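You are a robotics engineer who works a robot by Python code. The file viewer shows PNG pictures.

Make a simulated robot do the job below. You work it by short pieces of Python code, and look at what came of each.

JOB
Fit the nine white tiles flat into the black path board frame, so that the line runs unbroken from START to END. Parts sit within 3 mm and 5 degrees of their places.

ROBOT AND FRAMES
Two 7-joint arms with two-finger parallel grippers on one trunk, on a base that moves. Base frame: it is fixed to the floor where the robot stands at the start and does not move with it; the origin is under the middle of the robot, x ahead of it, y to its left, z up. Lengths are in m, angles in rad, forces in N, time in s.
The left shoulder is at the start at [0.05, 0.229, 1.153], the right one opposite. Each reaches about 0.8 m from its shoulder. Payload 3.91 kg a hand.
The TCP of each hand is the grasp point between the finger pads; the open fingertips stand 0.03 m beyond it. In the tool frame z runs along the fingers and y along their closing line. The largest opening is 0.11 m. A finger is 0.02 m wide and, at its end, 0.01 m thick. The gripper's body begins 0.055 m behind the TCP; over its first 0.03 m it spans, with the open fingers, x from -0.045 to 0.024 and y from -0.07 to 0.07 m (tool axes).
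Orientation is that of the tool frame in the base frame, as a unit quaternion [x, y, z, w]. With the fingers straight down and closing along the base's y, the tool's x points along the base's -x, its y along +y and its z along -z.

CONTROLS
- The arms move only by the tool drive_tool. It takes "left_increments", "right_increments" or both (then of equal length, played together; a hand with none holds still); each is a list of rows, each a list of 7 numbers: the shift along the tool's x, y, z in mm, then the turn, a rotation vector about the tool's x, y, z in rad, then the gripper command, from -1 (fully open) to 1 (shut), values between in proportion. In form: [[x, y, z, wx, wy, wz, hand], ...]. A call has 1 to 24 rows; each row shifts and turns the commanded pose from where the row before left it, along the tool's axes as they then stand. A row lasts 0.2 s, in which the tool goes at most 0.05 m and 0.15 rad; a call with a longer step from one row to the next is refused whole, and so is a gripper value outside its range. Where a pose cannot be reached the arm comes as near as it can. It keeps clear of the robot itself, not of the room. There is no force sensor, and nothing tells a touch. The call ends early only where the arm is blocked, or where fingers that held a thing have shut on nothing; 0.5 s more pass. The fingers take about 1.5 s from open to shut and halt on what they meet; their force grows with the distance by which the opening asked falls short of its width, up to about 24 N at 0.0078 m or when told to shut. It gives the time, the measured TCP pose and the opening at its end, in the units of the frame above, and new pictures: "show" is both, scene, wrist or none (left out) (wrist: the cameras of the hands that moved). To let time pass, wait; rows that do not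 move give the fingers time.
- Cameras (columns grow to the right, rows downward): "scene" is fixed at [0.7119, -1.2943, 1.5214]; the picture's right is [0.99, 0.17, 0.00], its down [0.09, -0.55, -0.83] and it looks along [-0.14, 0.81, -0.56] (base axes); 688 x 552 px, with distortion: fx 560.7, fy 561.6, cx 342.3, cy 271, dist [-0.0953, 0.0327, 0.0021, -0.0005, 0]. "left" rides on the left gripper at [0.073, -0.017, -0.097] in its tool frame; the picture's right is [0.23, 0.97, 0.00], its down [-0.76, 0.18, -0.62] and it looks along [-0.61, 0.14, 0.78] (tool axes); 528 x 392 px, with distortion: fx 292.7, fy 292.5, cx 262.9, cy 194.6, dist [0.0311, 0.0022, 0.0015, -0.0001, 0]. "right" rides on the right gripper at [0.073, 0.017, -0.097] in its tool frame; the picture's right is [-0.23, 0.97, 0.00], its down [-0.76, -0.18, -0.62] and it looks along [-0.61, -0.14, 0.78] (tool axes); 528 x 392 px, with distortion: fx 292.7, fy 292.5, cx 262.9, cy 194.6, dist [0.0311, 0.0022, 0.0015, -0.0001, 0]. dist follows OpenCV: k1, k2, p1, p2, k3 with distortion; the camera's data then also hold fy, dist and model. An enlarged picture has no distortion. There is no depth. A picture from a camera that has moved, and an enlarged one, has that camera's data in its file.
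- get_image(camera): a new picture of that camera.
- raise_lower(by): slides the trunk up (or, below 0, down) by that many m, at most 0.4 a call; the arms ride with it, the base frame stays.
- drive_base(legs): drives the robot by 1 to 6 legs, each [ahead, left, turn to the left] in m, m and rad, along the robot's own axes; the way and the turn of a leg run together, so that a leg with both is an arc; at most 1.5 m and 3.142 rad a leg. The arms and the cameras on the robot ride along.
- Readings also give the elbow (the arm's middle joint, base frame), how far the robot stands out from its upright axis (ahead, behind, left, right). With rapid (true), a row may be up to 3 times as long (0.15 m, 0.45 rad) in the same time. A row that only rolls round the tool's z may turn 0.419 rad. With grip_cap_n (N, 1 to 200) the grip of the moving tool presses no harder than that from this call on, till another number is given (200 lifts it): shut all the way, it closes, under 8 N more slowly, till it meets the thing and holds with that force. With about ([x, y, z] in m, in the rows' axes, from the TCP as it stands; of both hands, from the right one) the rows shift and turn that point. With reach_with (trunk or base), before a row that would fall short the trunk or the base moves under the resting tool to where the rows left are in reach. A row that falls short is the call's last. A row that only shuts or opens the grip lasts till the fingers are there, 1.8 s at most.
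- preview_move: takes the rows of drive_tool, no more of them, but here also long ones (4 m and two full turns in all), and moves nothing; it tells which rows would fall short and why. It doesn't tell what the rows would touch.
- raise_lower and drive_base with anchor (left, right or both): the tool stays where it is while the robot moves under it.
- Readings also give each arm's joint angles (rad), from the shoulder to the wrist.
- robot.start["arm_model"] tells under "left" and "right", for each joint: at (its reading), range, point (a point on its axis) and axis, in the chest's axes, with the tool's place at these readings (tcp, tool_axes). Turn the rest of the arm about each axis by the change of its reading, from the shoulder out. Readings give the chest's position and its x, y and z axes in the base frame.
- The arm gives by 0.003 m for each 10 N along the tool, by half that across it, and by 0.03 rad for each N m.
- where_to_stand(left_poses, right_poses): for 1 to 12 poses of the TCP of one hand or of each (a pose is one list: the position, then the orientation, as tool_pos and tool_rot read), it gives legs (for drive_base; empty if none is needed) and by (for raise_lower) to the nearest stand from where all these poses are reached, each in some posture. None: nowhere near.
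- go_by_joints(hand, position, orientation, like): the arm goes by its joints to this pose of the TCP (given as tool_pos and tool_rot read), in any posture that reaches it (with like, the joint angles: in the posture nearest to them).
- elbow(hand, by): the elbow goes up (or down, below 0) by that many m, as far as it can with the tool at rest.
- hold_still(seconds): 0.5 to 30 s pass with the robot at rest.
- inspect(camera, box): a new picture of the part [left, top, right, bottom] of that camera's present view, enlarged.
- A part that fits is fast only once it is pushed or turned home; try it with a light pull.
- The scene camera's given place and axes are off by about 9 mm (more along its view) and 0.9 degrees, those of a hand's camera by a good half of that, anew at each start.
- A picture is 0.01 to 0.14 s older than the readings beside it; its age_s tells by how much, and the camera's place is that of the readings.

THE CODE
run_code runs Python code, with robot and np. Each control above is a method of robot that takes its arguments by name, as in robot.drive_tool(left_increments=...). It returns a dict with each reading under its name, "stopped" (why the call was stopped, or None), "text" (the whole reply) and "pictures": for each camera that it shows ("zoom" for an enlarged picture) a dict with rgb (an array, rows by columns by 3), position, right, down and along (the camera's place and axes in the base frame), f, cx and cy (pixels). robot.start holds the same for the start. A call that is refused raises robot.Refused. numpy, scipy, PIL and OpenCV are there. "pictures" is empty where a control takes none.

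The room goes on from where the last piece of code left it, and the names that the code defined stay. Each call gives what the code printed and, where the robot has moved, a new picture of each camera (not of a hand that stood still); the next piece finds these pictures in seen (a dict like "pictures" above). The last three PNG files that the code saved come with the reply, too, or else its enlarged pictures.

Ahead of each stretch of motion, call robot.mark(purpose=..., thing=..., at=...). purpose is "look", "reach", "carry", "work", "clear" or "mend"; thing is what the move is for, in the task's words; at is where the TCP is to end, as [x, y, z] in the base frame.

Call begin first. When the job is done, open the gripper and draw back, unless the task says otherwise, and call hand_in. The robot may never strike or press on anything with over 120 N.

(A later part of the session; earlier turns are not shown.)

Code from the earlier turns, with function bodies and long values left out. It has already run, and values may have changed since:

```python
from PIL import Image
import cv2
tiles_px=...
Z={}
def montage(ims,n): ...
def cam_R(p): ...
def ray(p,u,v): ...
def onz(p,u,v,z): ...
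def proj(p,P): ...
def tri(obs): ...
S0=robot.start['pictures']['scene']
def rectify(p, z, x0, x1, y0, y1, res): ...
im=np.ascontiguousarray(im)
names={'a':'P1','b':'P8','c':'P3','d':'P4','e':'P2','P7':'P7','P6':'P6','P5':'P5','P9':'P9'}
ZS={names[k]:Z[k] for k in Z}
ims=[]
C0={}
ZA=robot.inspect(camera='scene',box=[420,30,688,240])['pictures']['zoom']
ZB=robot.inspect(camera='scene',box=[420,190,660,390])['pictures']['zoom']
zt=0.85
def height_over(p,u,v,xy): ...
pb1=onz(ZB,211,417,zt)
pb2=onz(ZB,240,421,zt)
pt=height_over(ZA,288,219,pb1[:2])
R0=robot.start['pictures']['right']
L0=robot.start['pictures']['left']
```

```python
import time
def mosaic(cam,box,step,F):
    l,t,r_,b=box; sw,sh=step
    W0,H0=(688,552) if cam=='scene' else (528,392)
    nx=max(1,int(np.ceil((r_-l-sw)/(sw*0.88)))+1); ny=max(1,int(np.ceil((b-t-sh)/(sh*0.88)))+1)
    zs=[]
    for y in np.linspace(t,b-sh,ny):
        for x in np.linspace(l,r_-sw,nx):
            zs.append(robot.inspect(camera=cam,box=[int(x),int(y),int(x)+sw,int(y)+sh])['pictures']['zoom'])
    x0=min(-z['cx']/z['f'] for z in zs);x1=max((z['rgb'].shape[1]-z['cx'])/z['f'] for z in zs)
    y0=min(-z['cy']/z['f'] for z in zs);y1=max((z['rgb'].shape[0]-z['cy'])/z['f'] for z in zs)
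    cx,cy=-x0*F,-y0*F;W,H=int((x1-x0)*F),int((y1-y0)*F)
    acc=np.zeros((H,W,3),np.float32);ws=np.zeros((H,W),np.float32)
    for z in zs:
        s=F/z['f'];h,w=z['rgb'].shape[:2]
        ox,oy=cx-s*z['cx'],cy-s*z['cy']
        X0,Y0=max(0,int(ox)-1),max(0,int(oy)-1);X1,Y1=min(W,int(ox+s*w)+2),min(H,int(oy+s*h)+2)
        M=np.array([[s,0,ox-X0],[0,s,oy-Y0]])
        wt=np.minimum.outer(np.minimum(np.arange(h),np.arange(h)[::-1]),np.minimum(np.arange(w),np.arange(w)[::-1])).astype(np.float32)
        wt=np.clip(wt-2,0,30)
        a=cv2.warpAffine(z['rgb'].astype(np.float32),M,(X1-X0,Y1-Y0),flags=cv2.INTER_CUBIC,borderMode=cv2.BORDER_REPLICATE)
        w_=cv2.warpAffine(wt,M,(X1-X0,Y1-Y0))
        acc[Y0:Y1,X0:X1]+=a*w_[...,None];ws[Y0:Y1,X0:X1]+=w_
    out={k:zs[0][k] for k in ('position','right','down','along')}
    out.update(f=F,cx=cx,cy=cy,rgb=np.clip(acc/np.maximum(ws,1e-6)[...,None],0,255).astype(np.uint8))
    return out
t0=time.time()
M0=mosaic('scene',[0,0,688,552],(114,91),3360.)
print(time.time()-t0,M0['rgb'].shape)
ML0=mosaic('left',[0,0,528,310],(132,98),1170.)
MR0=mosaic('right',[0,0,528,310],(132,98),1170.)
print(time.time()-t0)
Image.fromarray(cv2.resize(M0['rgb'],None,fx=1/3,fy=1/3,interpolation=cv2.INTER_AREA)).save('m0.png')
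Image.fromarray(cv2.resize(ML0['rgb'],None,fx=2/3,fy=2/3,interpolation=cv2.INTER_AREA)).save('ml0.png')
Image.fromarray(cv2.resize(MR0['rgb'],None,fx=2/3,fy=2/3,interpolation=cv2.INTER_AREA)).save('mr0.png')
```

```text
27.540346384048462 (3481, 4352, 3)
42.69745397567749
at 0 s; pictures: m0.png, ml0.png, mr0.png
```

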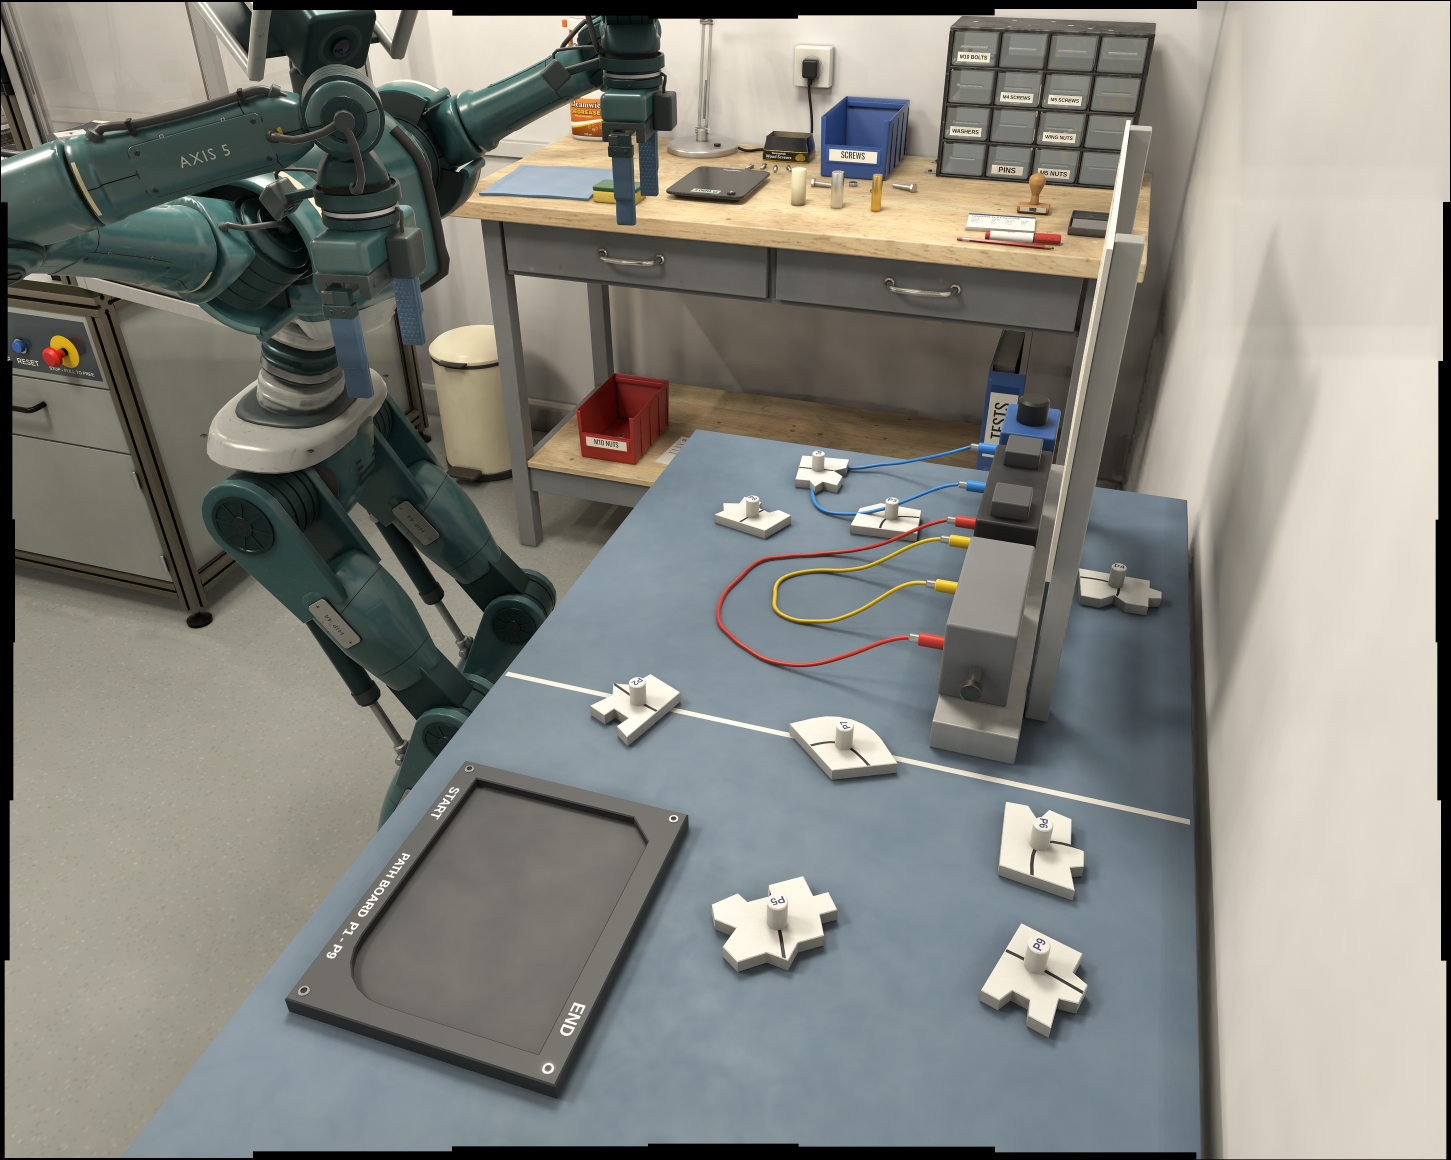

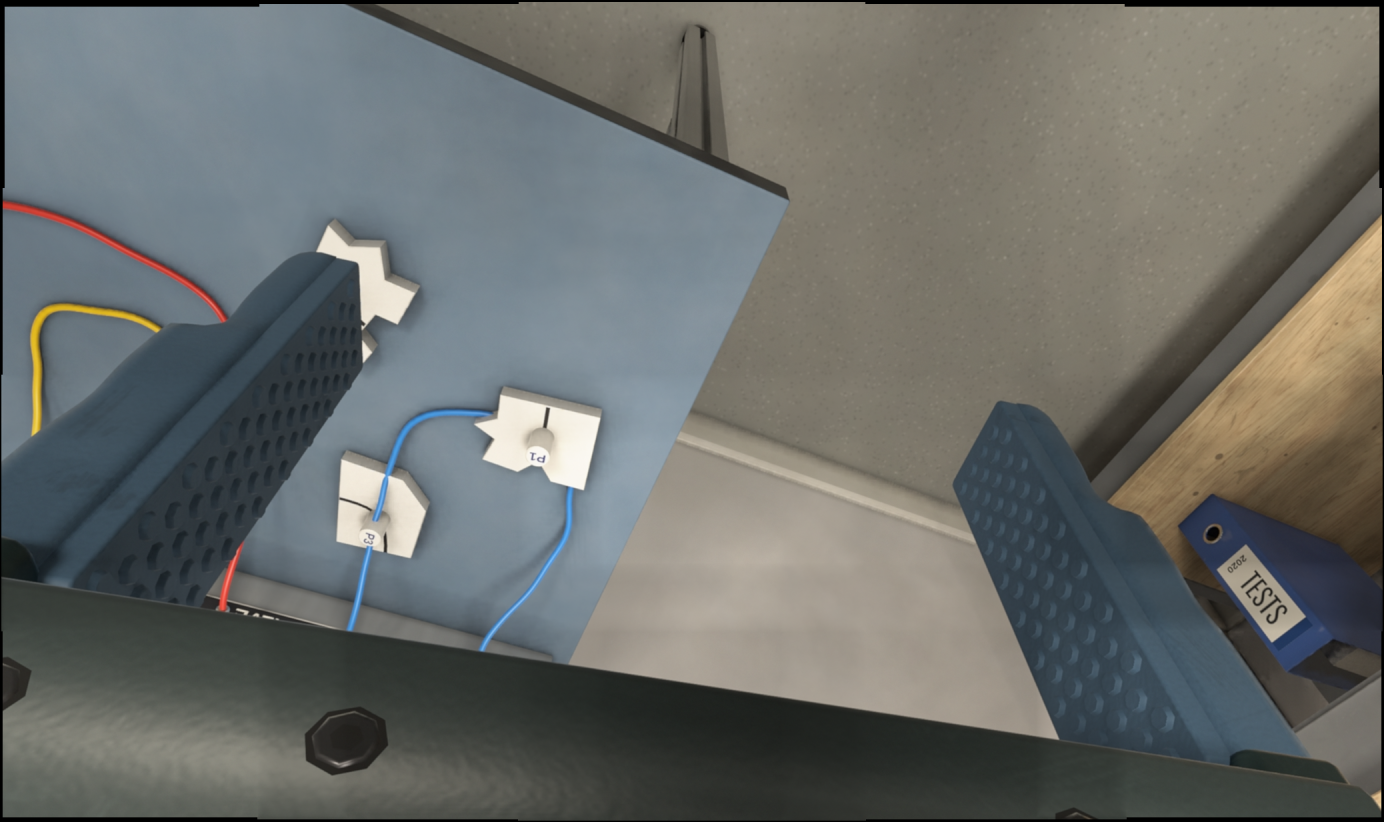

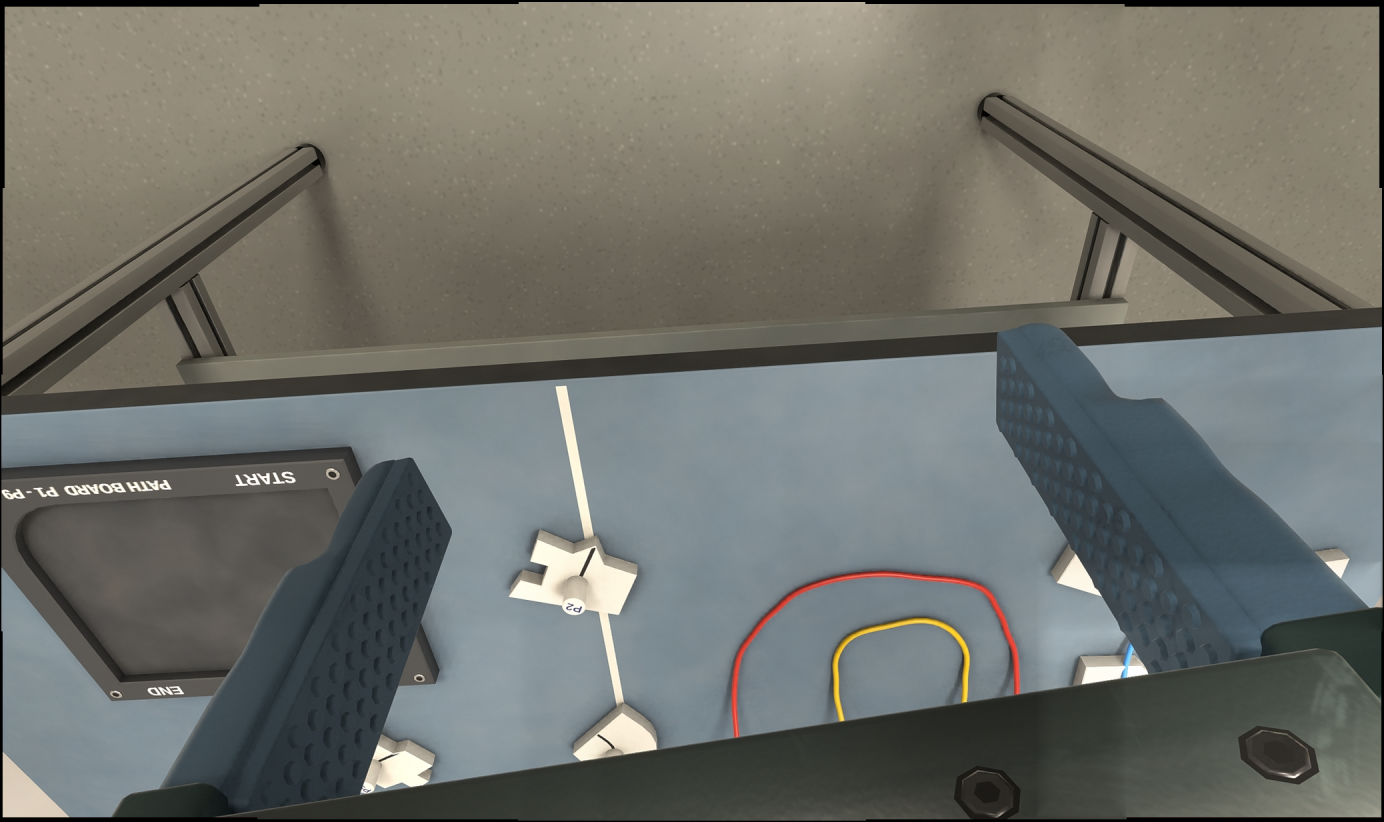

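```python
from scipy import ndimage as ndi
from scipy.optimize import least_squares
from scipy.spatial.transform import Rotation as Rot
def edge_pts(img,pts,nrm,w,tang=2,sign=0,step=0.25):
    # img float HxWx3 ; returns offsets, strengths
    s=np.arange(-w-2,w+2+1e-6,step); tg=np.stack([-nrm[:,1],nrm[:,0]],1)
    prof=0
    ts=np.arange(-tang,tang+1)
    for t in ts:
        Q=pts[:,None,:]+s[None,:,None]*nrm[:,None,:]+t*tg[:,None,:]
        prof=prof+cv2.remap(img,Q[...,0].astype(np.float32),Q[...,1].astype(np.float32),cv2.INTER_LINEAR).astype(np.float32)
    prof=prof/len(ts)
    g=ndi.gaussian_filter1d(prof,0.9/step,axis=1,order=1)/step
    m=np.linalg.norm(g,axis=2)/np.sqrt(3) if sign==0 else sign*g.mean(2)
    k=int(2/step); mm=m.copy(); mm[:,:k]=-1e9; mm[:,-k:]=-1e9
    i=mm.argmax(1); n=np.arange(len(pts))
    a,b,c=m[n,i-1],m[n,i],m[n,i+1]
    ok=(b>=a)&(b>=c)
    off=s[i]+step*np.clip(0.5*(a-c)/np.minimum(a-2*b+c,-1e-9),-1,1)
    return off,np.where(ok,b,0)
def F32(p):
    if 'f32' not in p: p['f32']=p['rgb'].astype(np.float32)
    return p['f32']
def fit_line(p,a,b,w=9,n=60,sign=0):
    a=np.array(a,float);b=np.array(b,float)
    for ww in (w,3):
        t=np.linspace(0,1,n);d=(b-a)/np.linalg.norm(b-a);nr=np.array([-d[1],d[0]])
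        pts=a+t[:,None]*(b-a)
        off,st=edge_pts(F32(p),pts,np.tile(nr,(n,1)),ww,sign=sign)
        r=least_squares(lambda q:q[0]+(q[1]-q[0])*t-off,[np.median(off)]*2,loss='cauchy',f_scale=0.5)
        a=a+r.x[0]*nr;b=b+r.x[1]*nr
    return a,b,np.median(abs(r.fun))
Ls={'front':('b',(690,436),(560,600)),'front2':('b',(370,841),(135,1140)),'back':('b',(1187,510),(1201,1150)),
 'left':('a',(702,431),(975,470)),'left2':('a',(1100,487),(1180,499)),'tape':('a',(905,758),(1185,819)),'tape2':('a',(512,673),(595,691)),
 'post':('z',(1144,245),(1050,712)),'benchleg':('z',(483,230),(520,535))}
LF={}
for k,(d,a,b) in Ls.items():
    LF[k]=fit_line(M0,np.array(a)*3+1,np.array(b)*3+1); print(k,LF[k])
def lnormal(p,a,b):
    n=np.cross(ray(p,*a)[1],ray(p,*b)[1]);return n/np.linalg.norm(n)
N={'front':('b',lnormal(M0,LF['front'][0],LF['front2'][1])),'back':('b',lnormal(M0,*LF['back'][:2])),
 'left':('a',lnormal(M0,LF['left'][0],LF['left2'][1])),'tape':('a',lnormal(M0,LF['tape2'][0],LF['tape'][1])),
 'post':('z',lnormal(M0,*LF['post'][:2])),'benchleg':('z',lnormal(M0,*LF['benchleg'][:2]))}
def res(q):
    R=Rot.from_rotvec(q).as_matrix()
    return [n@R[:,'abz'.index(d)] for d,n in N.values()]
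r=least_squares(res,[0,0,-0.157]);print(np.degrees(r.x),np.degrees(r.fun));print(Rot.from_rotvec(r.x).as_matrix())
print(cam_R(M0).T@cam_R(M0))
```

```text
front (array([2071.0741, 1309.0587]), array([1681.3228, 1801.2559]), np.float64(0.0918099030231558))
front2 (array([1110.602 , 2523.6872]), array([ 403.5217, 3419.0522]), np.float64(0.10164927377151776))
back (array([3559.8574, 1531.0469]), array([3601.7605, 3451.049 ]), np.float64(0.28431370978310677))
left (array([2107.6064, 1289.7551]), array([2926.4162, 1408.0865]), np.float64(0.04382935324180923))
left2 (array([3300.999 , 1462.0066]), array([3541.1312, 1497.1252]), np.float64(0.04647059065047979))
tape (array([2716.3493, 2273.3969]), array([3556.6037, 2455.2288]), np.float64(0.04912318275626691))
tape2 (array([1537.5271, 2017.5694]), array([1786.5408, 2071.5061]), np.float64(0.03130543496567571))
post (array([3433.2135,  736.0429]), array([3147.7274, 2136.3414]), np.float64(0.25426170221659217))
benchleg (array([1446.1333,  691.4691]), array([1559.1363, 1606.2261]), np.float64(0.08153895639376307))
[-0.6189 -0.5134 -8.8872] [ 0.0016  0.0014  0.0057  0.      0.0057 -0.0008]
[[ 0.988   0.1545 -0.0081]
 [-0.1544  0.9879  0.0115]
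 [ 0.0098 -0.0101  0.9999]]
[[ 1.0001 -0.     -0.    ]
 [-0.      1.      0.0001]
 [-0.      0.0001  1.    ]]
at 0 s; pictures: none, as the robot has not moved
```

```python
RT=Rot.from_rotvec(r.x).as_matrix()
U_,_,Vt=np.linalg.svd(cam_R(M0));Rs_T=RT.T@(U_@Vt)
def with_pose(p,R,t):
    F32(p);q=dict(p);q.update(position=np.array(t,float),right=R[:,0],down=R[:,1],along=R[:,2]);return q
dcorner=RT.T@np.cross(N['front'][1],N['left'][1]);dcorner/=-dcorner[2]
Hs=0.6714
def sceneT(p,H=None): return with_pose(p,Rs_T,-dcorner*(Hs if H is None else H))
MT=sceneT(M0);print(MT['position'])
for k in LF:
    if Ls[k][0]!='z': print(k,onz(MT,*LF[k][0],0),onz(MT,*LF[k][1],0))
def crop(p,u,v,w,h,s):
    return cv2.resize(p['rgb'][int(v-h/2):int(v-h/2)+h,int(u-w/2):int(u-w/2)+w],None,fx=s,fy=s,interpolation=cv2.INTER_CUBIC)
g=lambda im:(255*(im/255.)**0.6).astype(np.uint8)
Image.fromarray(g(montage([crop(M0,u*3,v*3,220,170,3) for u,v in [(475,782),(658,832),(550,1072),(325,992)]],2))).save('c1.png')
Image.fromarray(crop(M0,1035*3,980*3,400,380,3)).save('c2.png')
Image.fromarray(crop(M0,775*3,925*3,420,340,3)).save('c3.png')
```

```text
[ 0.4686 -1.2809  0.6714]
front [-0.    -0.023  0.   ] [-0.0003 -0.4234  0.    ]
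front2 [-0.0002 -0.7764  0.    ] [-0.     -1.0341  0.    ]
back [ 0.6228 -0.0258  0.    ] [ 0.6227 -0.8347  0.    ]
left [0.0091 0.0001 0.    ] [0.3725 0.0003 0.    ]
left2 [0.5236 0.0005 0.    ] [0.616  0.0002 0.    ]
tape [ 0.3875 -0.5477  0.    ] [ 0.6167 -0.5475  0.    ]
tape2 [ 0.008  -0.5475  0.    ] [ 0.0946 -0.5475  0.    ]
at 0 s; pictures: c1.png, c2.png, c3.png
```

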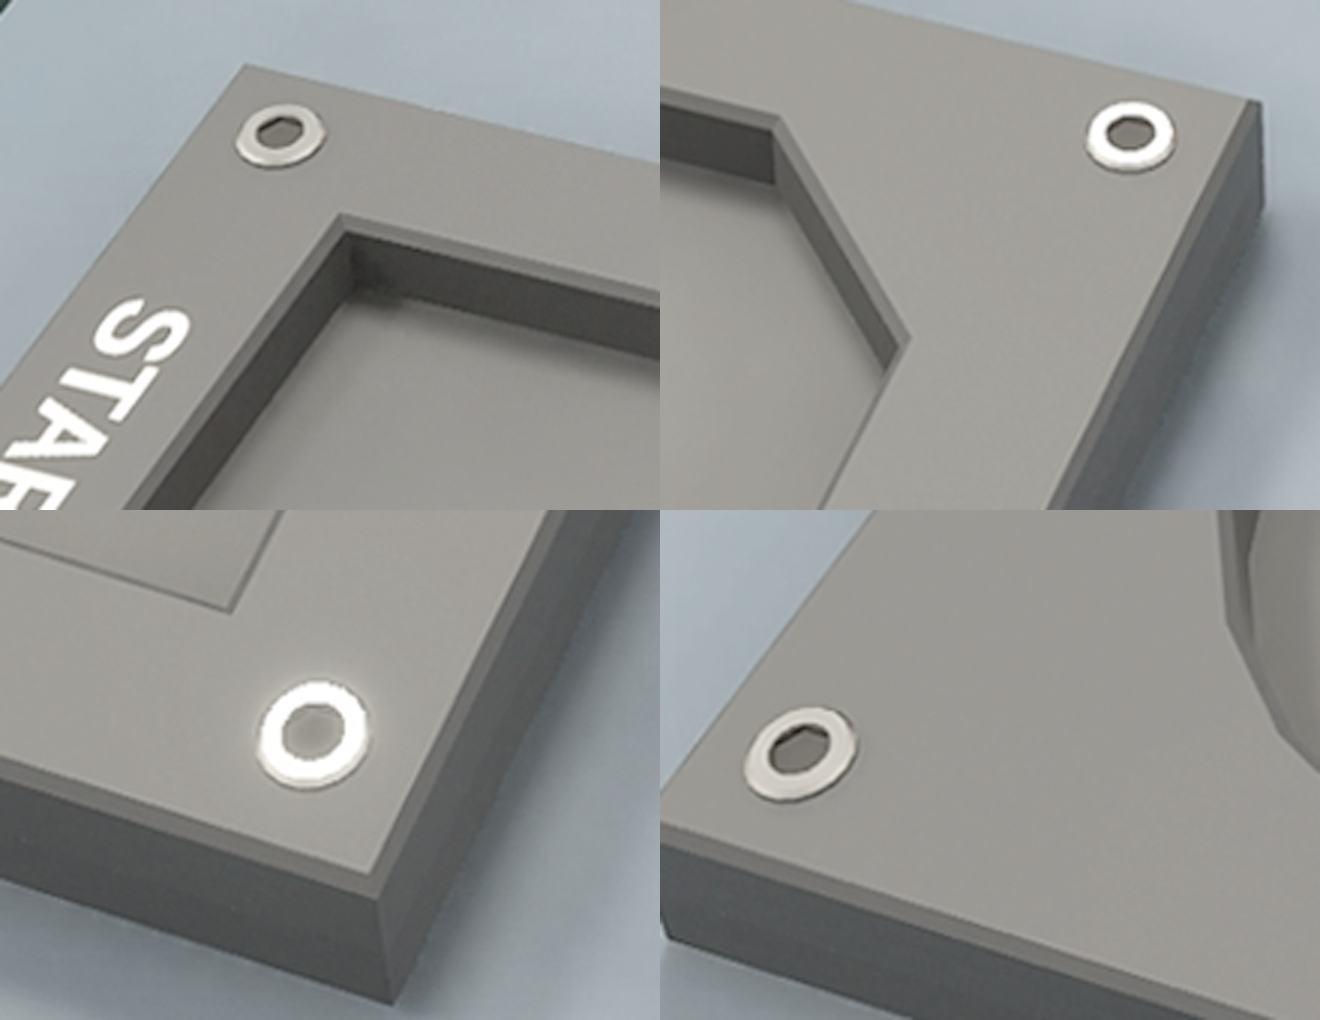

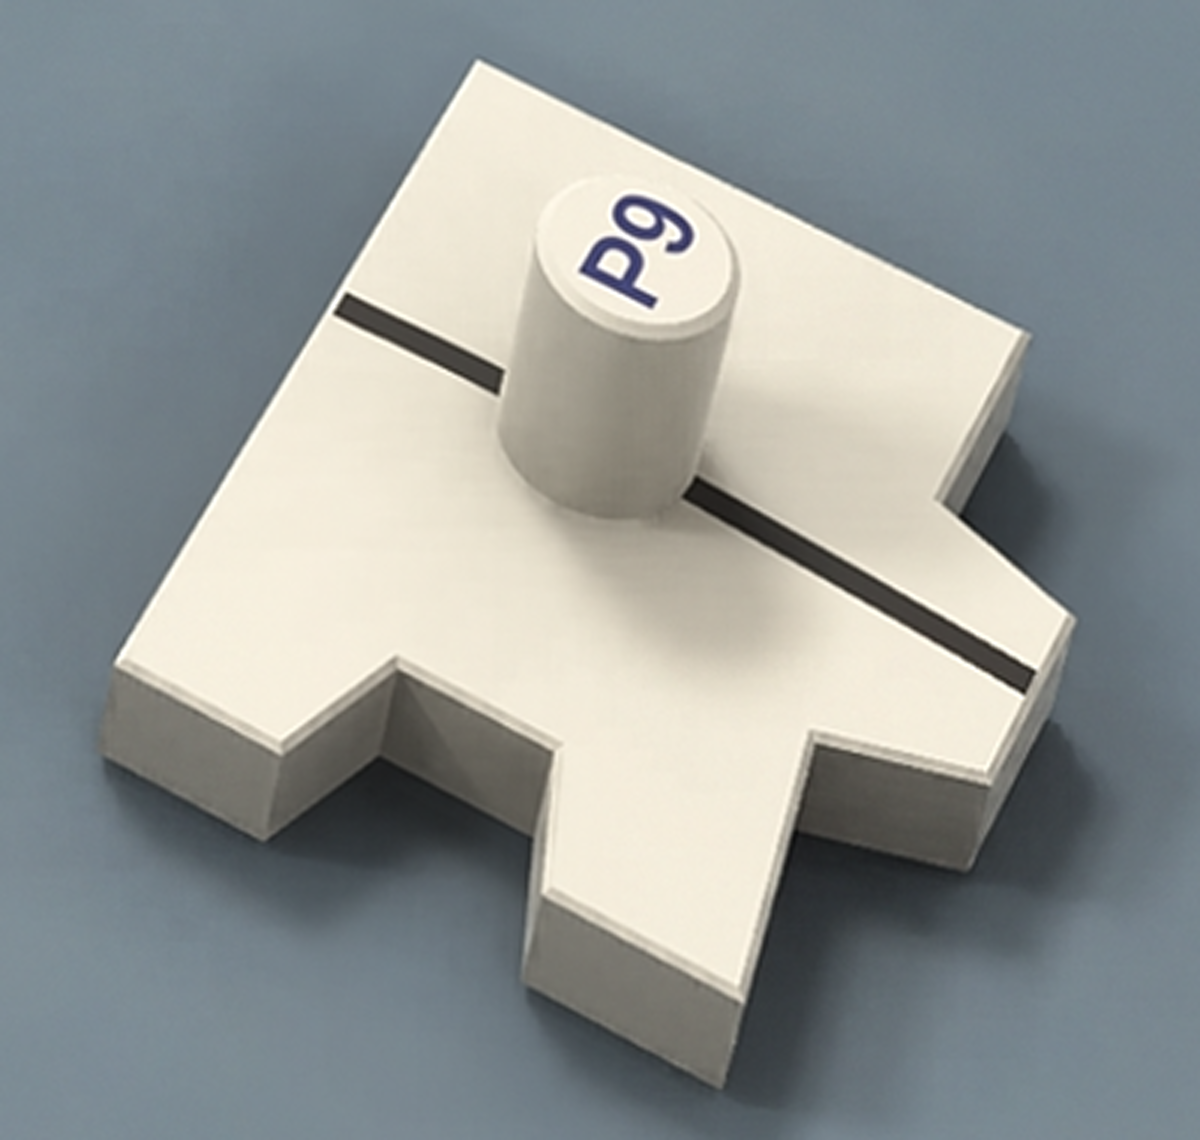

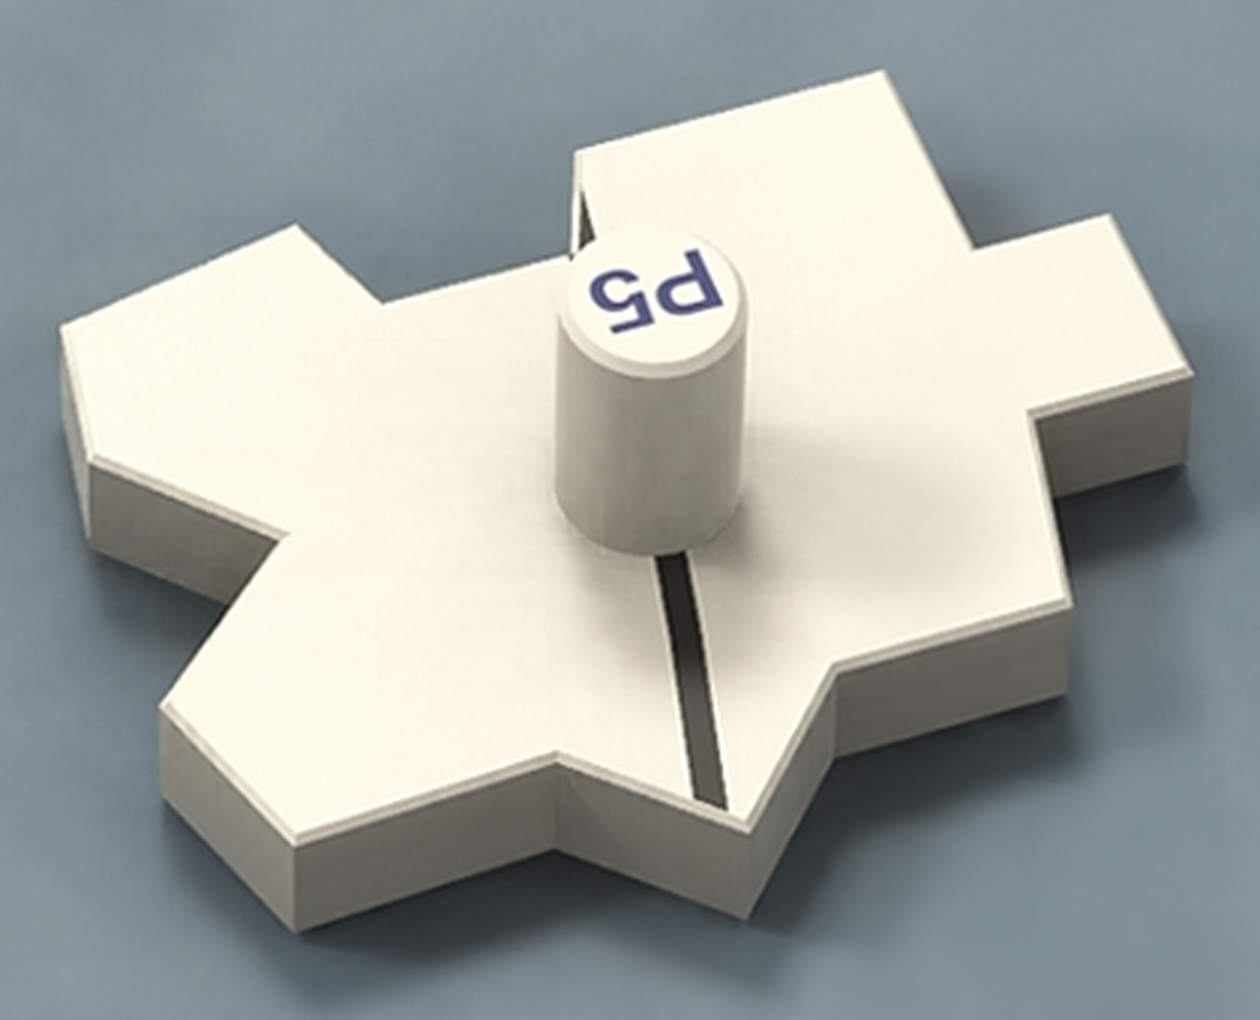

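```python
def cp(u,v,w,h,s,ox=0,oy=0):
    return lambda x,y:(int(u-w/2)+(x-ox+0.5)/s-0.5,int(v-h/2)+(y-oy+0.5)/s-0.5)
c5=cp(775*3,925*3,420,340,3);c9=cp(1035*3,980*3,400,380,3)
def vh(c,bot,top):
    b=onz(MT,*c(*bot),0);return b*1000,height_over(MT,*c(*top),b[:2])*1000
for c,b,t in [(c5,(296,932),(296,846)),(c5,(747,918),(750,833)),(c5,(1066,693),(1071,607)),(c9,(722,1087),(743,1003)),(c9,(264,840),(281,756))]:
    print(vh(c,b,t))
b=onz(MT,*c5(648,555),0.010);print('knob front',b*1000,height_over(MT,*c5(652,378),b[:2])*1000)
print('knob dia',np.linalg.norm(onz(MT,*c5(554,485),0.010)-onz(MT,*c5(742,490),0.010))*1000)
f1=cp(475*3,782*3,220,170,3);f2=cp(658*3,832*3,220,170,3,660,0);f3=cp(550*3,1072*3,220,170,3,0,510);f4=cp(325*3,992*3,220,170,3,660,510)
print('frame',vh(f3,(393,1004),(378,898)))
for zt_ in (0.012,):
  print('screws',[onz(MT,*f(*q),zt_+0.0005)*1000 for f,q in [(f1,(281,134)),(f2,(1131,134)),(f3,(313,731)),(f4,(801,751))]])
  print('outer top',[onz(MT,*f(*q),zt_)*1000 for f,q in [(f1,(246,64)),(f2,(1247,100)),(f3,(367,873))]])
  print('inner top',[onz(MT,*f(*q),zt_)*1000 for f,q in [(f1,(341,212)),(f2,(779,115)),(f2,(911,336)),(f3,(233,613))]])
  w=onz(MT,*f2(774,133),zt_-0.001);print('inner wall',w*1000,onz(MT,*f1(346,231),zt_-0.001)*1000,height_over(MT,*f2(777,184),w[:2])*1000)
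```

```text
(array([ 316.1885, -801.2258,    0.    ]), array([ 316.1654, -801.2331,   10.5098]))
(array([ 349.4006, -788.8987,    0.    ]), array([ 349.3553, -788.9097,   10.3823]))
(array([ 367.9382, -760.3733,    0.    ]), array([ 367.8695, -760.3866,   10.5282]))
(array([ 528.3667, -785.2977,    0.    ]), array([ 528.327 , -785.2929,   10.1809]))
(array([ 493.6887, -774.8293,    0.    ]), array([ 493.6383, -774.8268,   10.1937]))
knob front [ 334.3704 -765.6584   10.    ] [ 334.2323 -765.6944   31.2547]
knob dia 15.156843138388307
frame (array([ 235.9817, -927.5333,    0.    ]), array([ 236.0401, -927.4948,   12.8776]))
screws [array([  42.1044, -688.7658,   12.5   ]), array([ 226.05  , -688.7354,   12.5   ]), array([ 226.0016, -917.208 ,   12.5   ]), array([  42.1081, -917.2968,   12.5   ])]
outer top [array([  33.9181, -680.906 ,   12.    ]), array([ 234.2626, -681.1792,   12.    ]), array([ 234.1803, -925.5602,   12.    ])]
inner top [array([  52.2484, -695.8193,   12.    ]), array([ 195.2144, -695.9343,   12.    ]), array([ 216.0667, -716.67  ,   12.    ]), array([ 216.3048, -910.3858,   12.    ])]
inner wall [ 195.2046 -697.2163   11.    ] [  53.2906 -697.0207   11.    ] [ 195.1643 -697.2352    4.5979]
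at 0 s; pictures: none, as the robot has not moved
```

```python
raw={'P1':[(102,284),(304,290),(303,232),(349,205),(305,180),(324,122),(248,108),(207,147),(178,97),(104,92)],
'P2':[(527,82),(744,194),(703,234),(666,208),(633,260),(664,282),(631,334),(571,282),(518,291),(516,238),(456,190)],
'P3':[(934,73),(1104,84),(1087,329),(957,303),(905,226)],
'P4':[(147,490),(192,496),(211,461),(247,466),(253,509),(307,517),(297,588),(257,621),(289,666),(279,732),(109,724)],
'P5':[(456,548),(513,517),(496,481),(545,455),(567,494),(626,479),(657,537),(709,555),(696,607),(733,669),(698,710),(638,687),(624,741),(582,757),(537,701),(558,673),(534,625),(499,628)],
'P6':[(897,514),(987,521),(1003,491),(1057,495),(1065,530),(1139,525),(1087,705),(861,680),(866,622),(912,596),(873,568)],
'P7':[(244,844),(302,1020),(130,1159),(81,1068),(75,1021),(80,985),(95,948),(122,917)],
'P8':[(598,854),(719,936),(638,1139),(605,1109),(550,1119),(540,1059),(488,1048),(518,978),(560,981),(588,938),(563,905)],
'P9':[(926,890),(985,915),(1012,886),(1062,911),(1059,953),(1135,975),(1114,1022),(1071,1018),(1055,1055),(1086,1086),(1066,1123),(863,1025)]}
rawk={'P1':(72,219),'P2':(500,221),'P3':(881,184),'P4':(78,584),'P5':(545,601),'P6':(926,586),'P7':(112,999),'P8':(495,1013),'P9':(919,986)}
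TH,BV,KH,KR=0.011,0.0006,0.022,0.0075
def area(P): return 0.5*np.sum(P[:,0]*np.roll(P[:,1],-1)-P[:,1]*np.roll(P[:,0],-1))
PW={};KW={}
for i,k in enumerate(sorted(raw)):
    ox,oy=400*(i%3),400*(i//3);c=C0[k]
    def cv(q,z):
        P=np.array([c[0]+0.06-(q[1]-oy)*0.0003,c[1]+0.06-(q[0]-ox)*0.0003,0.86])
        return onz(MT,*proj(M0,P)[0],z)[:2]
    P=np.array([cv(q,TH-0.0003) for q in raw[k]])
    if area(P)<0:P=P[::-1]
    PW[k]=P;KW[k]=cv(rawk[k],TH+KH-0.0005)
def inpoly(P,Q):
    x,y=Q[...,0],Q[...,1];ins=np.zeros(x.shape,bool)
    for (x1,y1),(x2,y2) in zip(P,np.roll(P,-1,0)):
        ins^=((y1>y)!=(y2>y))&(x<(x2-x1)*(y-y1)/(y2-y1+1e-15)+x1)
    return ins
def offset(P,d):
    E=np.roll(P,-1,0)-P;E/=np.linalg.norm(E,axis=1)[:,None];n=np.stack([E[:,1],-E[:,0]],1);m=np.roll(n,1,0)
    return P+d*(n+m)/(1+np.sum(n*m,1))[:,None]
def hidden_by_tile(X,cam,P,kn,margin=0.0,kmargin=0.001):
    # X Nx3 in tile frame
    D=cam-X;hid=np.zeros(len(X),bool);Po=offset(P,margin)
    for z in np.linspace(0.0,TH-BV,14):
        t=(z-X[:,2])/D[:,2];hid|=(z>X[:,2]+0.0007)&inpoly(Po,(X+t[:,None]*D)[:,:2])
    for z in np.linspace(TH,TH+KH,16):
        t=(z-X[:,2])/D[:,2];hid|=(t>=0)&(np.linalg.norm((X+t[:,None]*D)[:,:2]-kn,axis=1)<KR+kmargin)
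    return hid
def tile_samples(P,kn,cam,ds=0.001,end=0.0015):
    # rows: edge idx, t, inset, z, kind(0 silhouette top,1 wall top,2 bottom)
    rows=[]
    for i in range(len(P)):
        a,b=P[i],P[(i+1)%len(P)];L=np.linalg.norm(b-a);e=(b-a)/L;n=np.array([e[1],-e[0]])
        ts=np.arange(end,L-end,ds)/L
        sl=(cam[:2]-a)@n/(cam[2]-TH)
        for t in ts:
            if sl<-1: rows.append((i,t,BV,TH,0))
            elif sl<0.0: rows.append((i,t,0,TH-BV,0))
            elif sl>0.12: rows.append((i,t,0,TH-BV,1));rows.append((i,t,0,0,2))
    rows=np.array(rows);X,_,_=sample_xyz(P,rows)
    return rows[~hidden_by_tile(X,cam,P,kn,-0.00002)]
def sample_xyz(P,rows):
    i=rows[:,0].astype(int);a=P[i];b=P[(i+1)%len(P)];e=(b-a)/np.linalg.norm(b-a,axis=1)[:,None];n=np.stack([e[:,1],-e[:,0]],1)
    z0=np.zeros((len(i),1))
    return np.hstack([a+rows[:,1:2]*(b-a)-rows[:,2:3]*n,rows[:,3:4]]),np.hstack([e,z0]),np.hstack([n,z0])
def measure(p,X,E,Nn,w,sign=0):
    u=proj(p,X);t=proj(p,X+E*1e-4)-u;t/=np.linalg.norm(t,axis=1)[:,None];n=np.stack([t[:,1],-t[:,0]],1)
    s=np.sign(np.sum((proj(p,X+Nn*1e-4)-u)*n,1));n*=s[:,None]
    off,st=edge_pts(F32(p),u,n,w,tang=1,sign=sign)
    h,wd=p['rgb'].shape[:2];q=u+off[:,None]*n
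    st=st*((u[:,0]>w+4)&(u[:,0]<wd-w-5)&(u[:,1]>w+4)&(u[:,1]<h-w-5))
    return q,n,st
for k in PW:
    for w in (4,2.5,2):
        rows=tile_samples(PW[k],KW[k],MT['position'],0.0006,0.0012)
        X,E,Nn=sample_xyz(PW[k],rows);q,n,st=measure(MT,X,E,Nn,w,sign=-1);ok=st>3
        P0=PW[k].copy()
        def res(v):
            P=P0+v.reshape(-1,2)/1000
            return np.r_[np.sum((proj(MT,sample_xyz(P,rows[ok])[0])-q[ok])*n[ok],1),0.1*v]
        r=least_squares(res,np.zeros(P0.size),loss='soft_l1',f_scale=0.3);PW[k]=P0+r.x.reshape(-1,2)/1000
    e=r.fun[:ok.sum()];print(k,ok.sum(),len(ok),np.median(abs(e)).round(3),[np.median(e[rows[ok,4]==j]).round(2) for j in range(3)])
def draw_tile(p,P,kn,T=np.eye(4),pad=30,size=440,img=None):
    f=lambda X:proj(p,X@T[:3,:3].T+T[:3,3])
    a=np.linspace(0,2*np.pi,40);C=kn+KR*np.stack([np.cos(a),np.sin(a)],1)
    cs=[f(np.c_[Q,np.full(len(Q),z)]) for Q,z in ((P,TH-BV),(P,0),(C,TH),(C,TH+KH-0.001))]
    al=np.vstack(cs);c=(al.min(0)+al.max(0))/2;h=(al.max(0)-al.min(0)).max()/2+pad;s=size/(2*h)
    im=cv2.warpAffine(p['rgb'],np.array([[s,0,-(c[0]-h)*s],[0,s,-(c[1]-h)*s]]),(size,size),flags=cv2.INTER_LINEAR)
    for q,col in zip(cs,[(255,0,0),(0,255,0),(255,0,255),(255,0,255)]):
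        cv2.polylines(im,[np.round((q-c+h)*s*16).astype(np.int32)],True,col,1,cv2.LINE_AA,4)
    return im
Image.fromarray(montage([draw_tile(MT,PW[k],KW[k],pad=10) for k in sorted(PW)],3)).save('fit.png')
```

```text
P1 551 567 0.078 [np.float64(0.0), np.float64(0.02), np.float64(-0.09)]
P2 607 610 0.087 [np.float64(-0.0), np.float64(0.1), np.float64(-0.11)]
P3 381 398 0.05 [np.float64(0.0), np.float64(0.07), np.float64(-0.06)]
P4 570 592 0.1 [np.float64(-0.0), np.float64(0.13), np.float64(-0.15)]
P5 652 652 0.074 [np.float64(-0.0), np.float64(0.09), np.float64(-0.1)]
P6 409 410 0.119 [np.float64(-0.0), np.float64(0.14), np.float64(-0.14)]
P7 581 594 0.119 [np.float64(-0.02), np.float64(0.1), np.float64(-0.12)]
P8 508 511 0.11 [np.float64(-0.0), np.float64(0.13), np.float64(-0.14)]
P9 387 387 0.072 [np.float64(-0.0), np.float64(0.16), np.float64(-0.15)]
at 0 s; pictures: fit.png
```

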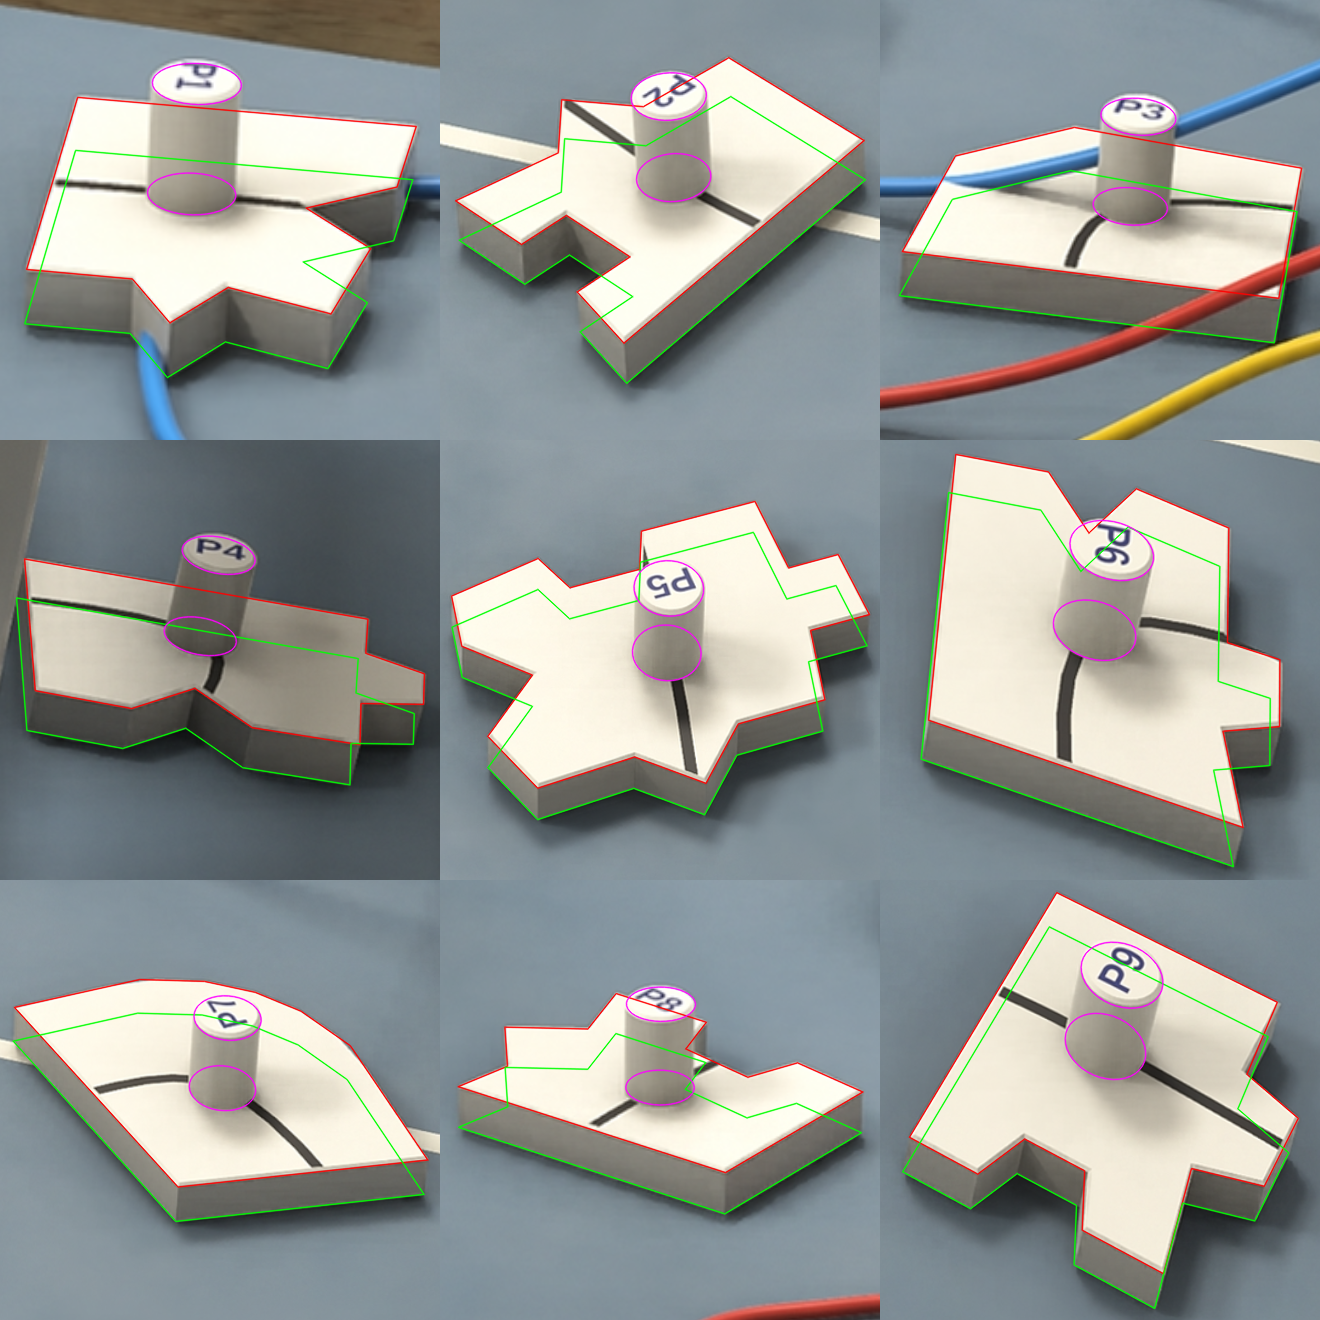

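```python
FH=0.014
print('screws',[onz(MT,*f(*q),FH+0.0005)*1000 for f,q in [(f1,(281,134)),(f2,(1131,134)),(f3,(313,731)),(f4,(801,751))]])
print('outer top',[onz(MT,*f(*q),FH)*1000 for f,q in [(f1,(246,64)),(f2,(1247,100)),(f3,(367,873))]])
print('inner top',[onz(MT,*f(*q),FH)*1000 for f,q in [(f1,(341,212)),(f2,(779,115)),(f2,(911,336)),(f3,(233,613)),(f4,(1226,620)),(f4,(1280,734))]])
w=onz(MT,*f2(774,133),FH-0.001);print('inner wall',w*1000,onz(MT,*f1(346,231),FH-0.001)*1000,height_over(MT,*f2(777,184),w[:2])*1000)
def knob_samples(kn,cam):
    d=cam[:2]-kn;a0=np.arctan2(d[1],d[0]);X=[];E=[];Nn=[];sg=[]
    for a in a0+np.linspace(-1.1,1.1,21):   # rim facing the camera
        n=np.array([np.cos(a),np.sin(a),0]);X.append(np.r_[kn,TH+KH-0.001]+KR*n);E.append([-n[1],n[0],0]);Nn.append(n)
    da=np.arccos(KR/np.linalg.norm(d))
    for s in (-1,1):
        n=np.array([np.cos(a0+s*da),np.sin(a0+s*da),0])
        for z in np.linspace(TH+0.002,TH+0.012,10): X.append(np.r_[kn,z]+KR*n);E.append([0,0,1]);Nn.append(-n)
    return np.array(X),np.array(E,float),np.array(Nn)
for k in PW:
    for w in (4,2.5):
        X,E,Nn=knob_samples(KW[k],MT['position']);q,n,st=measure(MT,X,E,Nn,w,-1);ok=st>1.5
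        top=(np.arange(len(X))<21)[:,None]
        r=least_squares(lambda v:np.sum((proj(MT,X+np.r_[v[:2],0]/1000+np.where(top,Nn,-Nn)*v[2]/1000)-q)*n,1)[ok],np.zeros(3),loss='soft_l1',f_scale=0.3)
        KW[k]=KW[k]+r.x[:2]/1000
    P=PW[k];x,y=P.T;x2,y2=np.roll(P,-1,0).T;cr=x*y2-x2*y;cen=np.array([((x+x2)*cr).sum(),((y+y2)*cr).sum()])/(3*cr.sum())
    print(k,KW[k]*1000,r.x,ok.sum(),np.median(abs(r.fun)).round(2),'centroid-knob',(cen-KW[k])*1000)
im=rectify(MT,FH,0.02,0.25,-0.94,-0.67,0.0002);Image.fromarray(g(im)).save('fr.png')
```

```text
screws [array([  43.399 , -690.5631,   14.5   ]), array([ 226.7863, -690.5328,   14.5   ]), array([ 226.7381, -918.3119,   14.5   ]), array([  43.4028, -918.4004,   14.5   ])]
outer top [array([  35.2366, -682.7258,   14.    ]), array([ 234.9734, -682.9981,   14.    ]), array([ 234.8914, -926.638 ,   14.    ])]
inner top [array([  53.5113, -697.5938,   14.    ]), array([ 196.0436, -697.7085,   14.    ]), array([ 216.8327, -718.3813,   14.    ]), array([ 217.0701, -911.5096,   14.    ]), array([  66.9717, -897.9785,   14.    ]), array([  76.7498, -905.4302,   14.    ])]
inner wall [ 196.0327 -698.9839   13.    ] [  54.5485 -698.7889   13.    ] [ 195.9924 -699.0028    6.6173]
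P1 [188.2812 -78.8401] [-0.0005 -0.0063 -0.0229] 41 0.03 centroid-knob [3.7347 0.3891]
P2 [ 143.6147 -560.5832] [ 0.0023 -0.0036 -0.0359] 40 0.05 centroid-knob [-0.801  -0.0871]
P3 [ 297.4476 -166.2066] [ 0.0339 -0.0348 -0.029 ] 39 0.06 centroid-knob [-2.7996 -2.2825]
P4 [ 547.9331 -230.2021] [-0.0006 -0.0144 -0.0194] 41 0.05 centroid-knob [ 0.9532 -4.9126]
P5 [ 332.3348 -759.0924] [ 0.0045 -0.0027 -0.0223] 41 0.08 centroid-knob [-2.7336  2.0692]
P6 [ 505.903  -623.2946] [-0.0081 -0.0108 -0.1033] 39 0.17 centroid-knob [-0.1706  0.2065]
P7 [ 334.6809 -559.2377] [-0.004   0.0017 -0.0409] 41 0.05 centroid-knob [-0.9446  3.2586]
P8 [ 144.2154 -210.9583] [ 0.0029 -0.0035 -0.0825] 40 0.05 centroid-knob [-1.2888  2.2291]
P9 [ 513.3474 -738.8438] [ 0.003  -0.0133 -0.0844] 41 0.16 centroid-knob [ 2.1587 -4.9981]
at 0 s; pictures: fr.png
```

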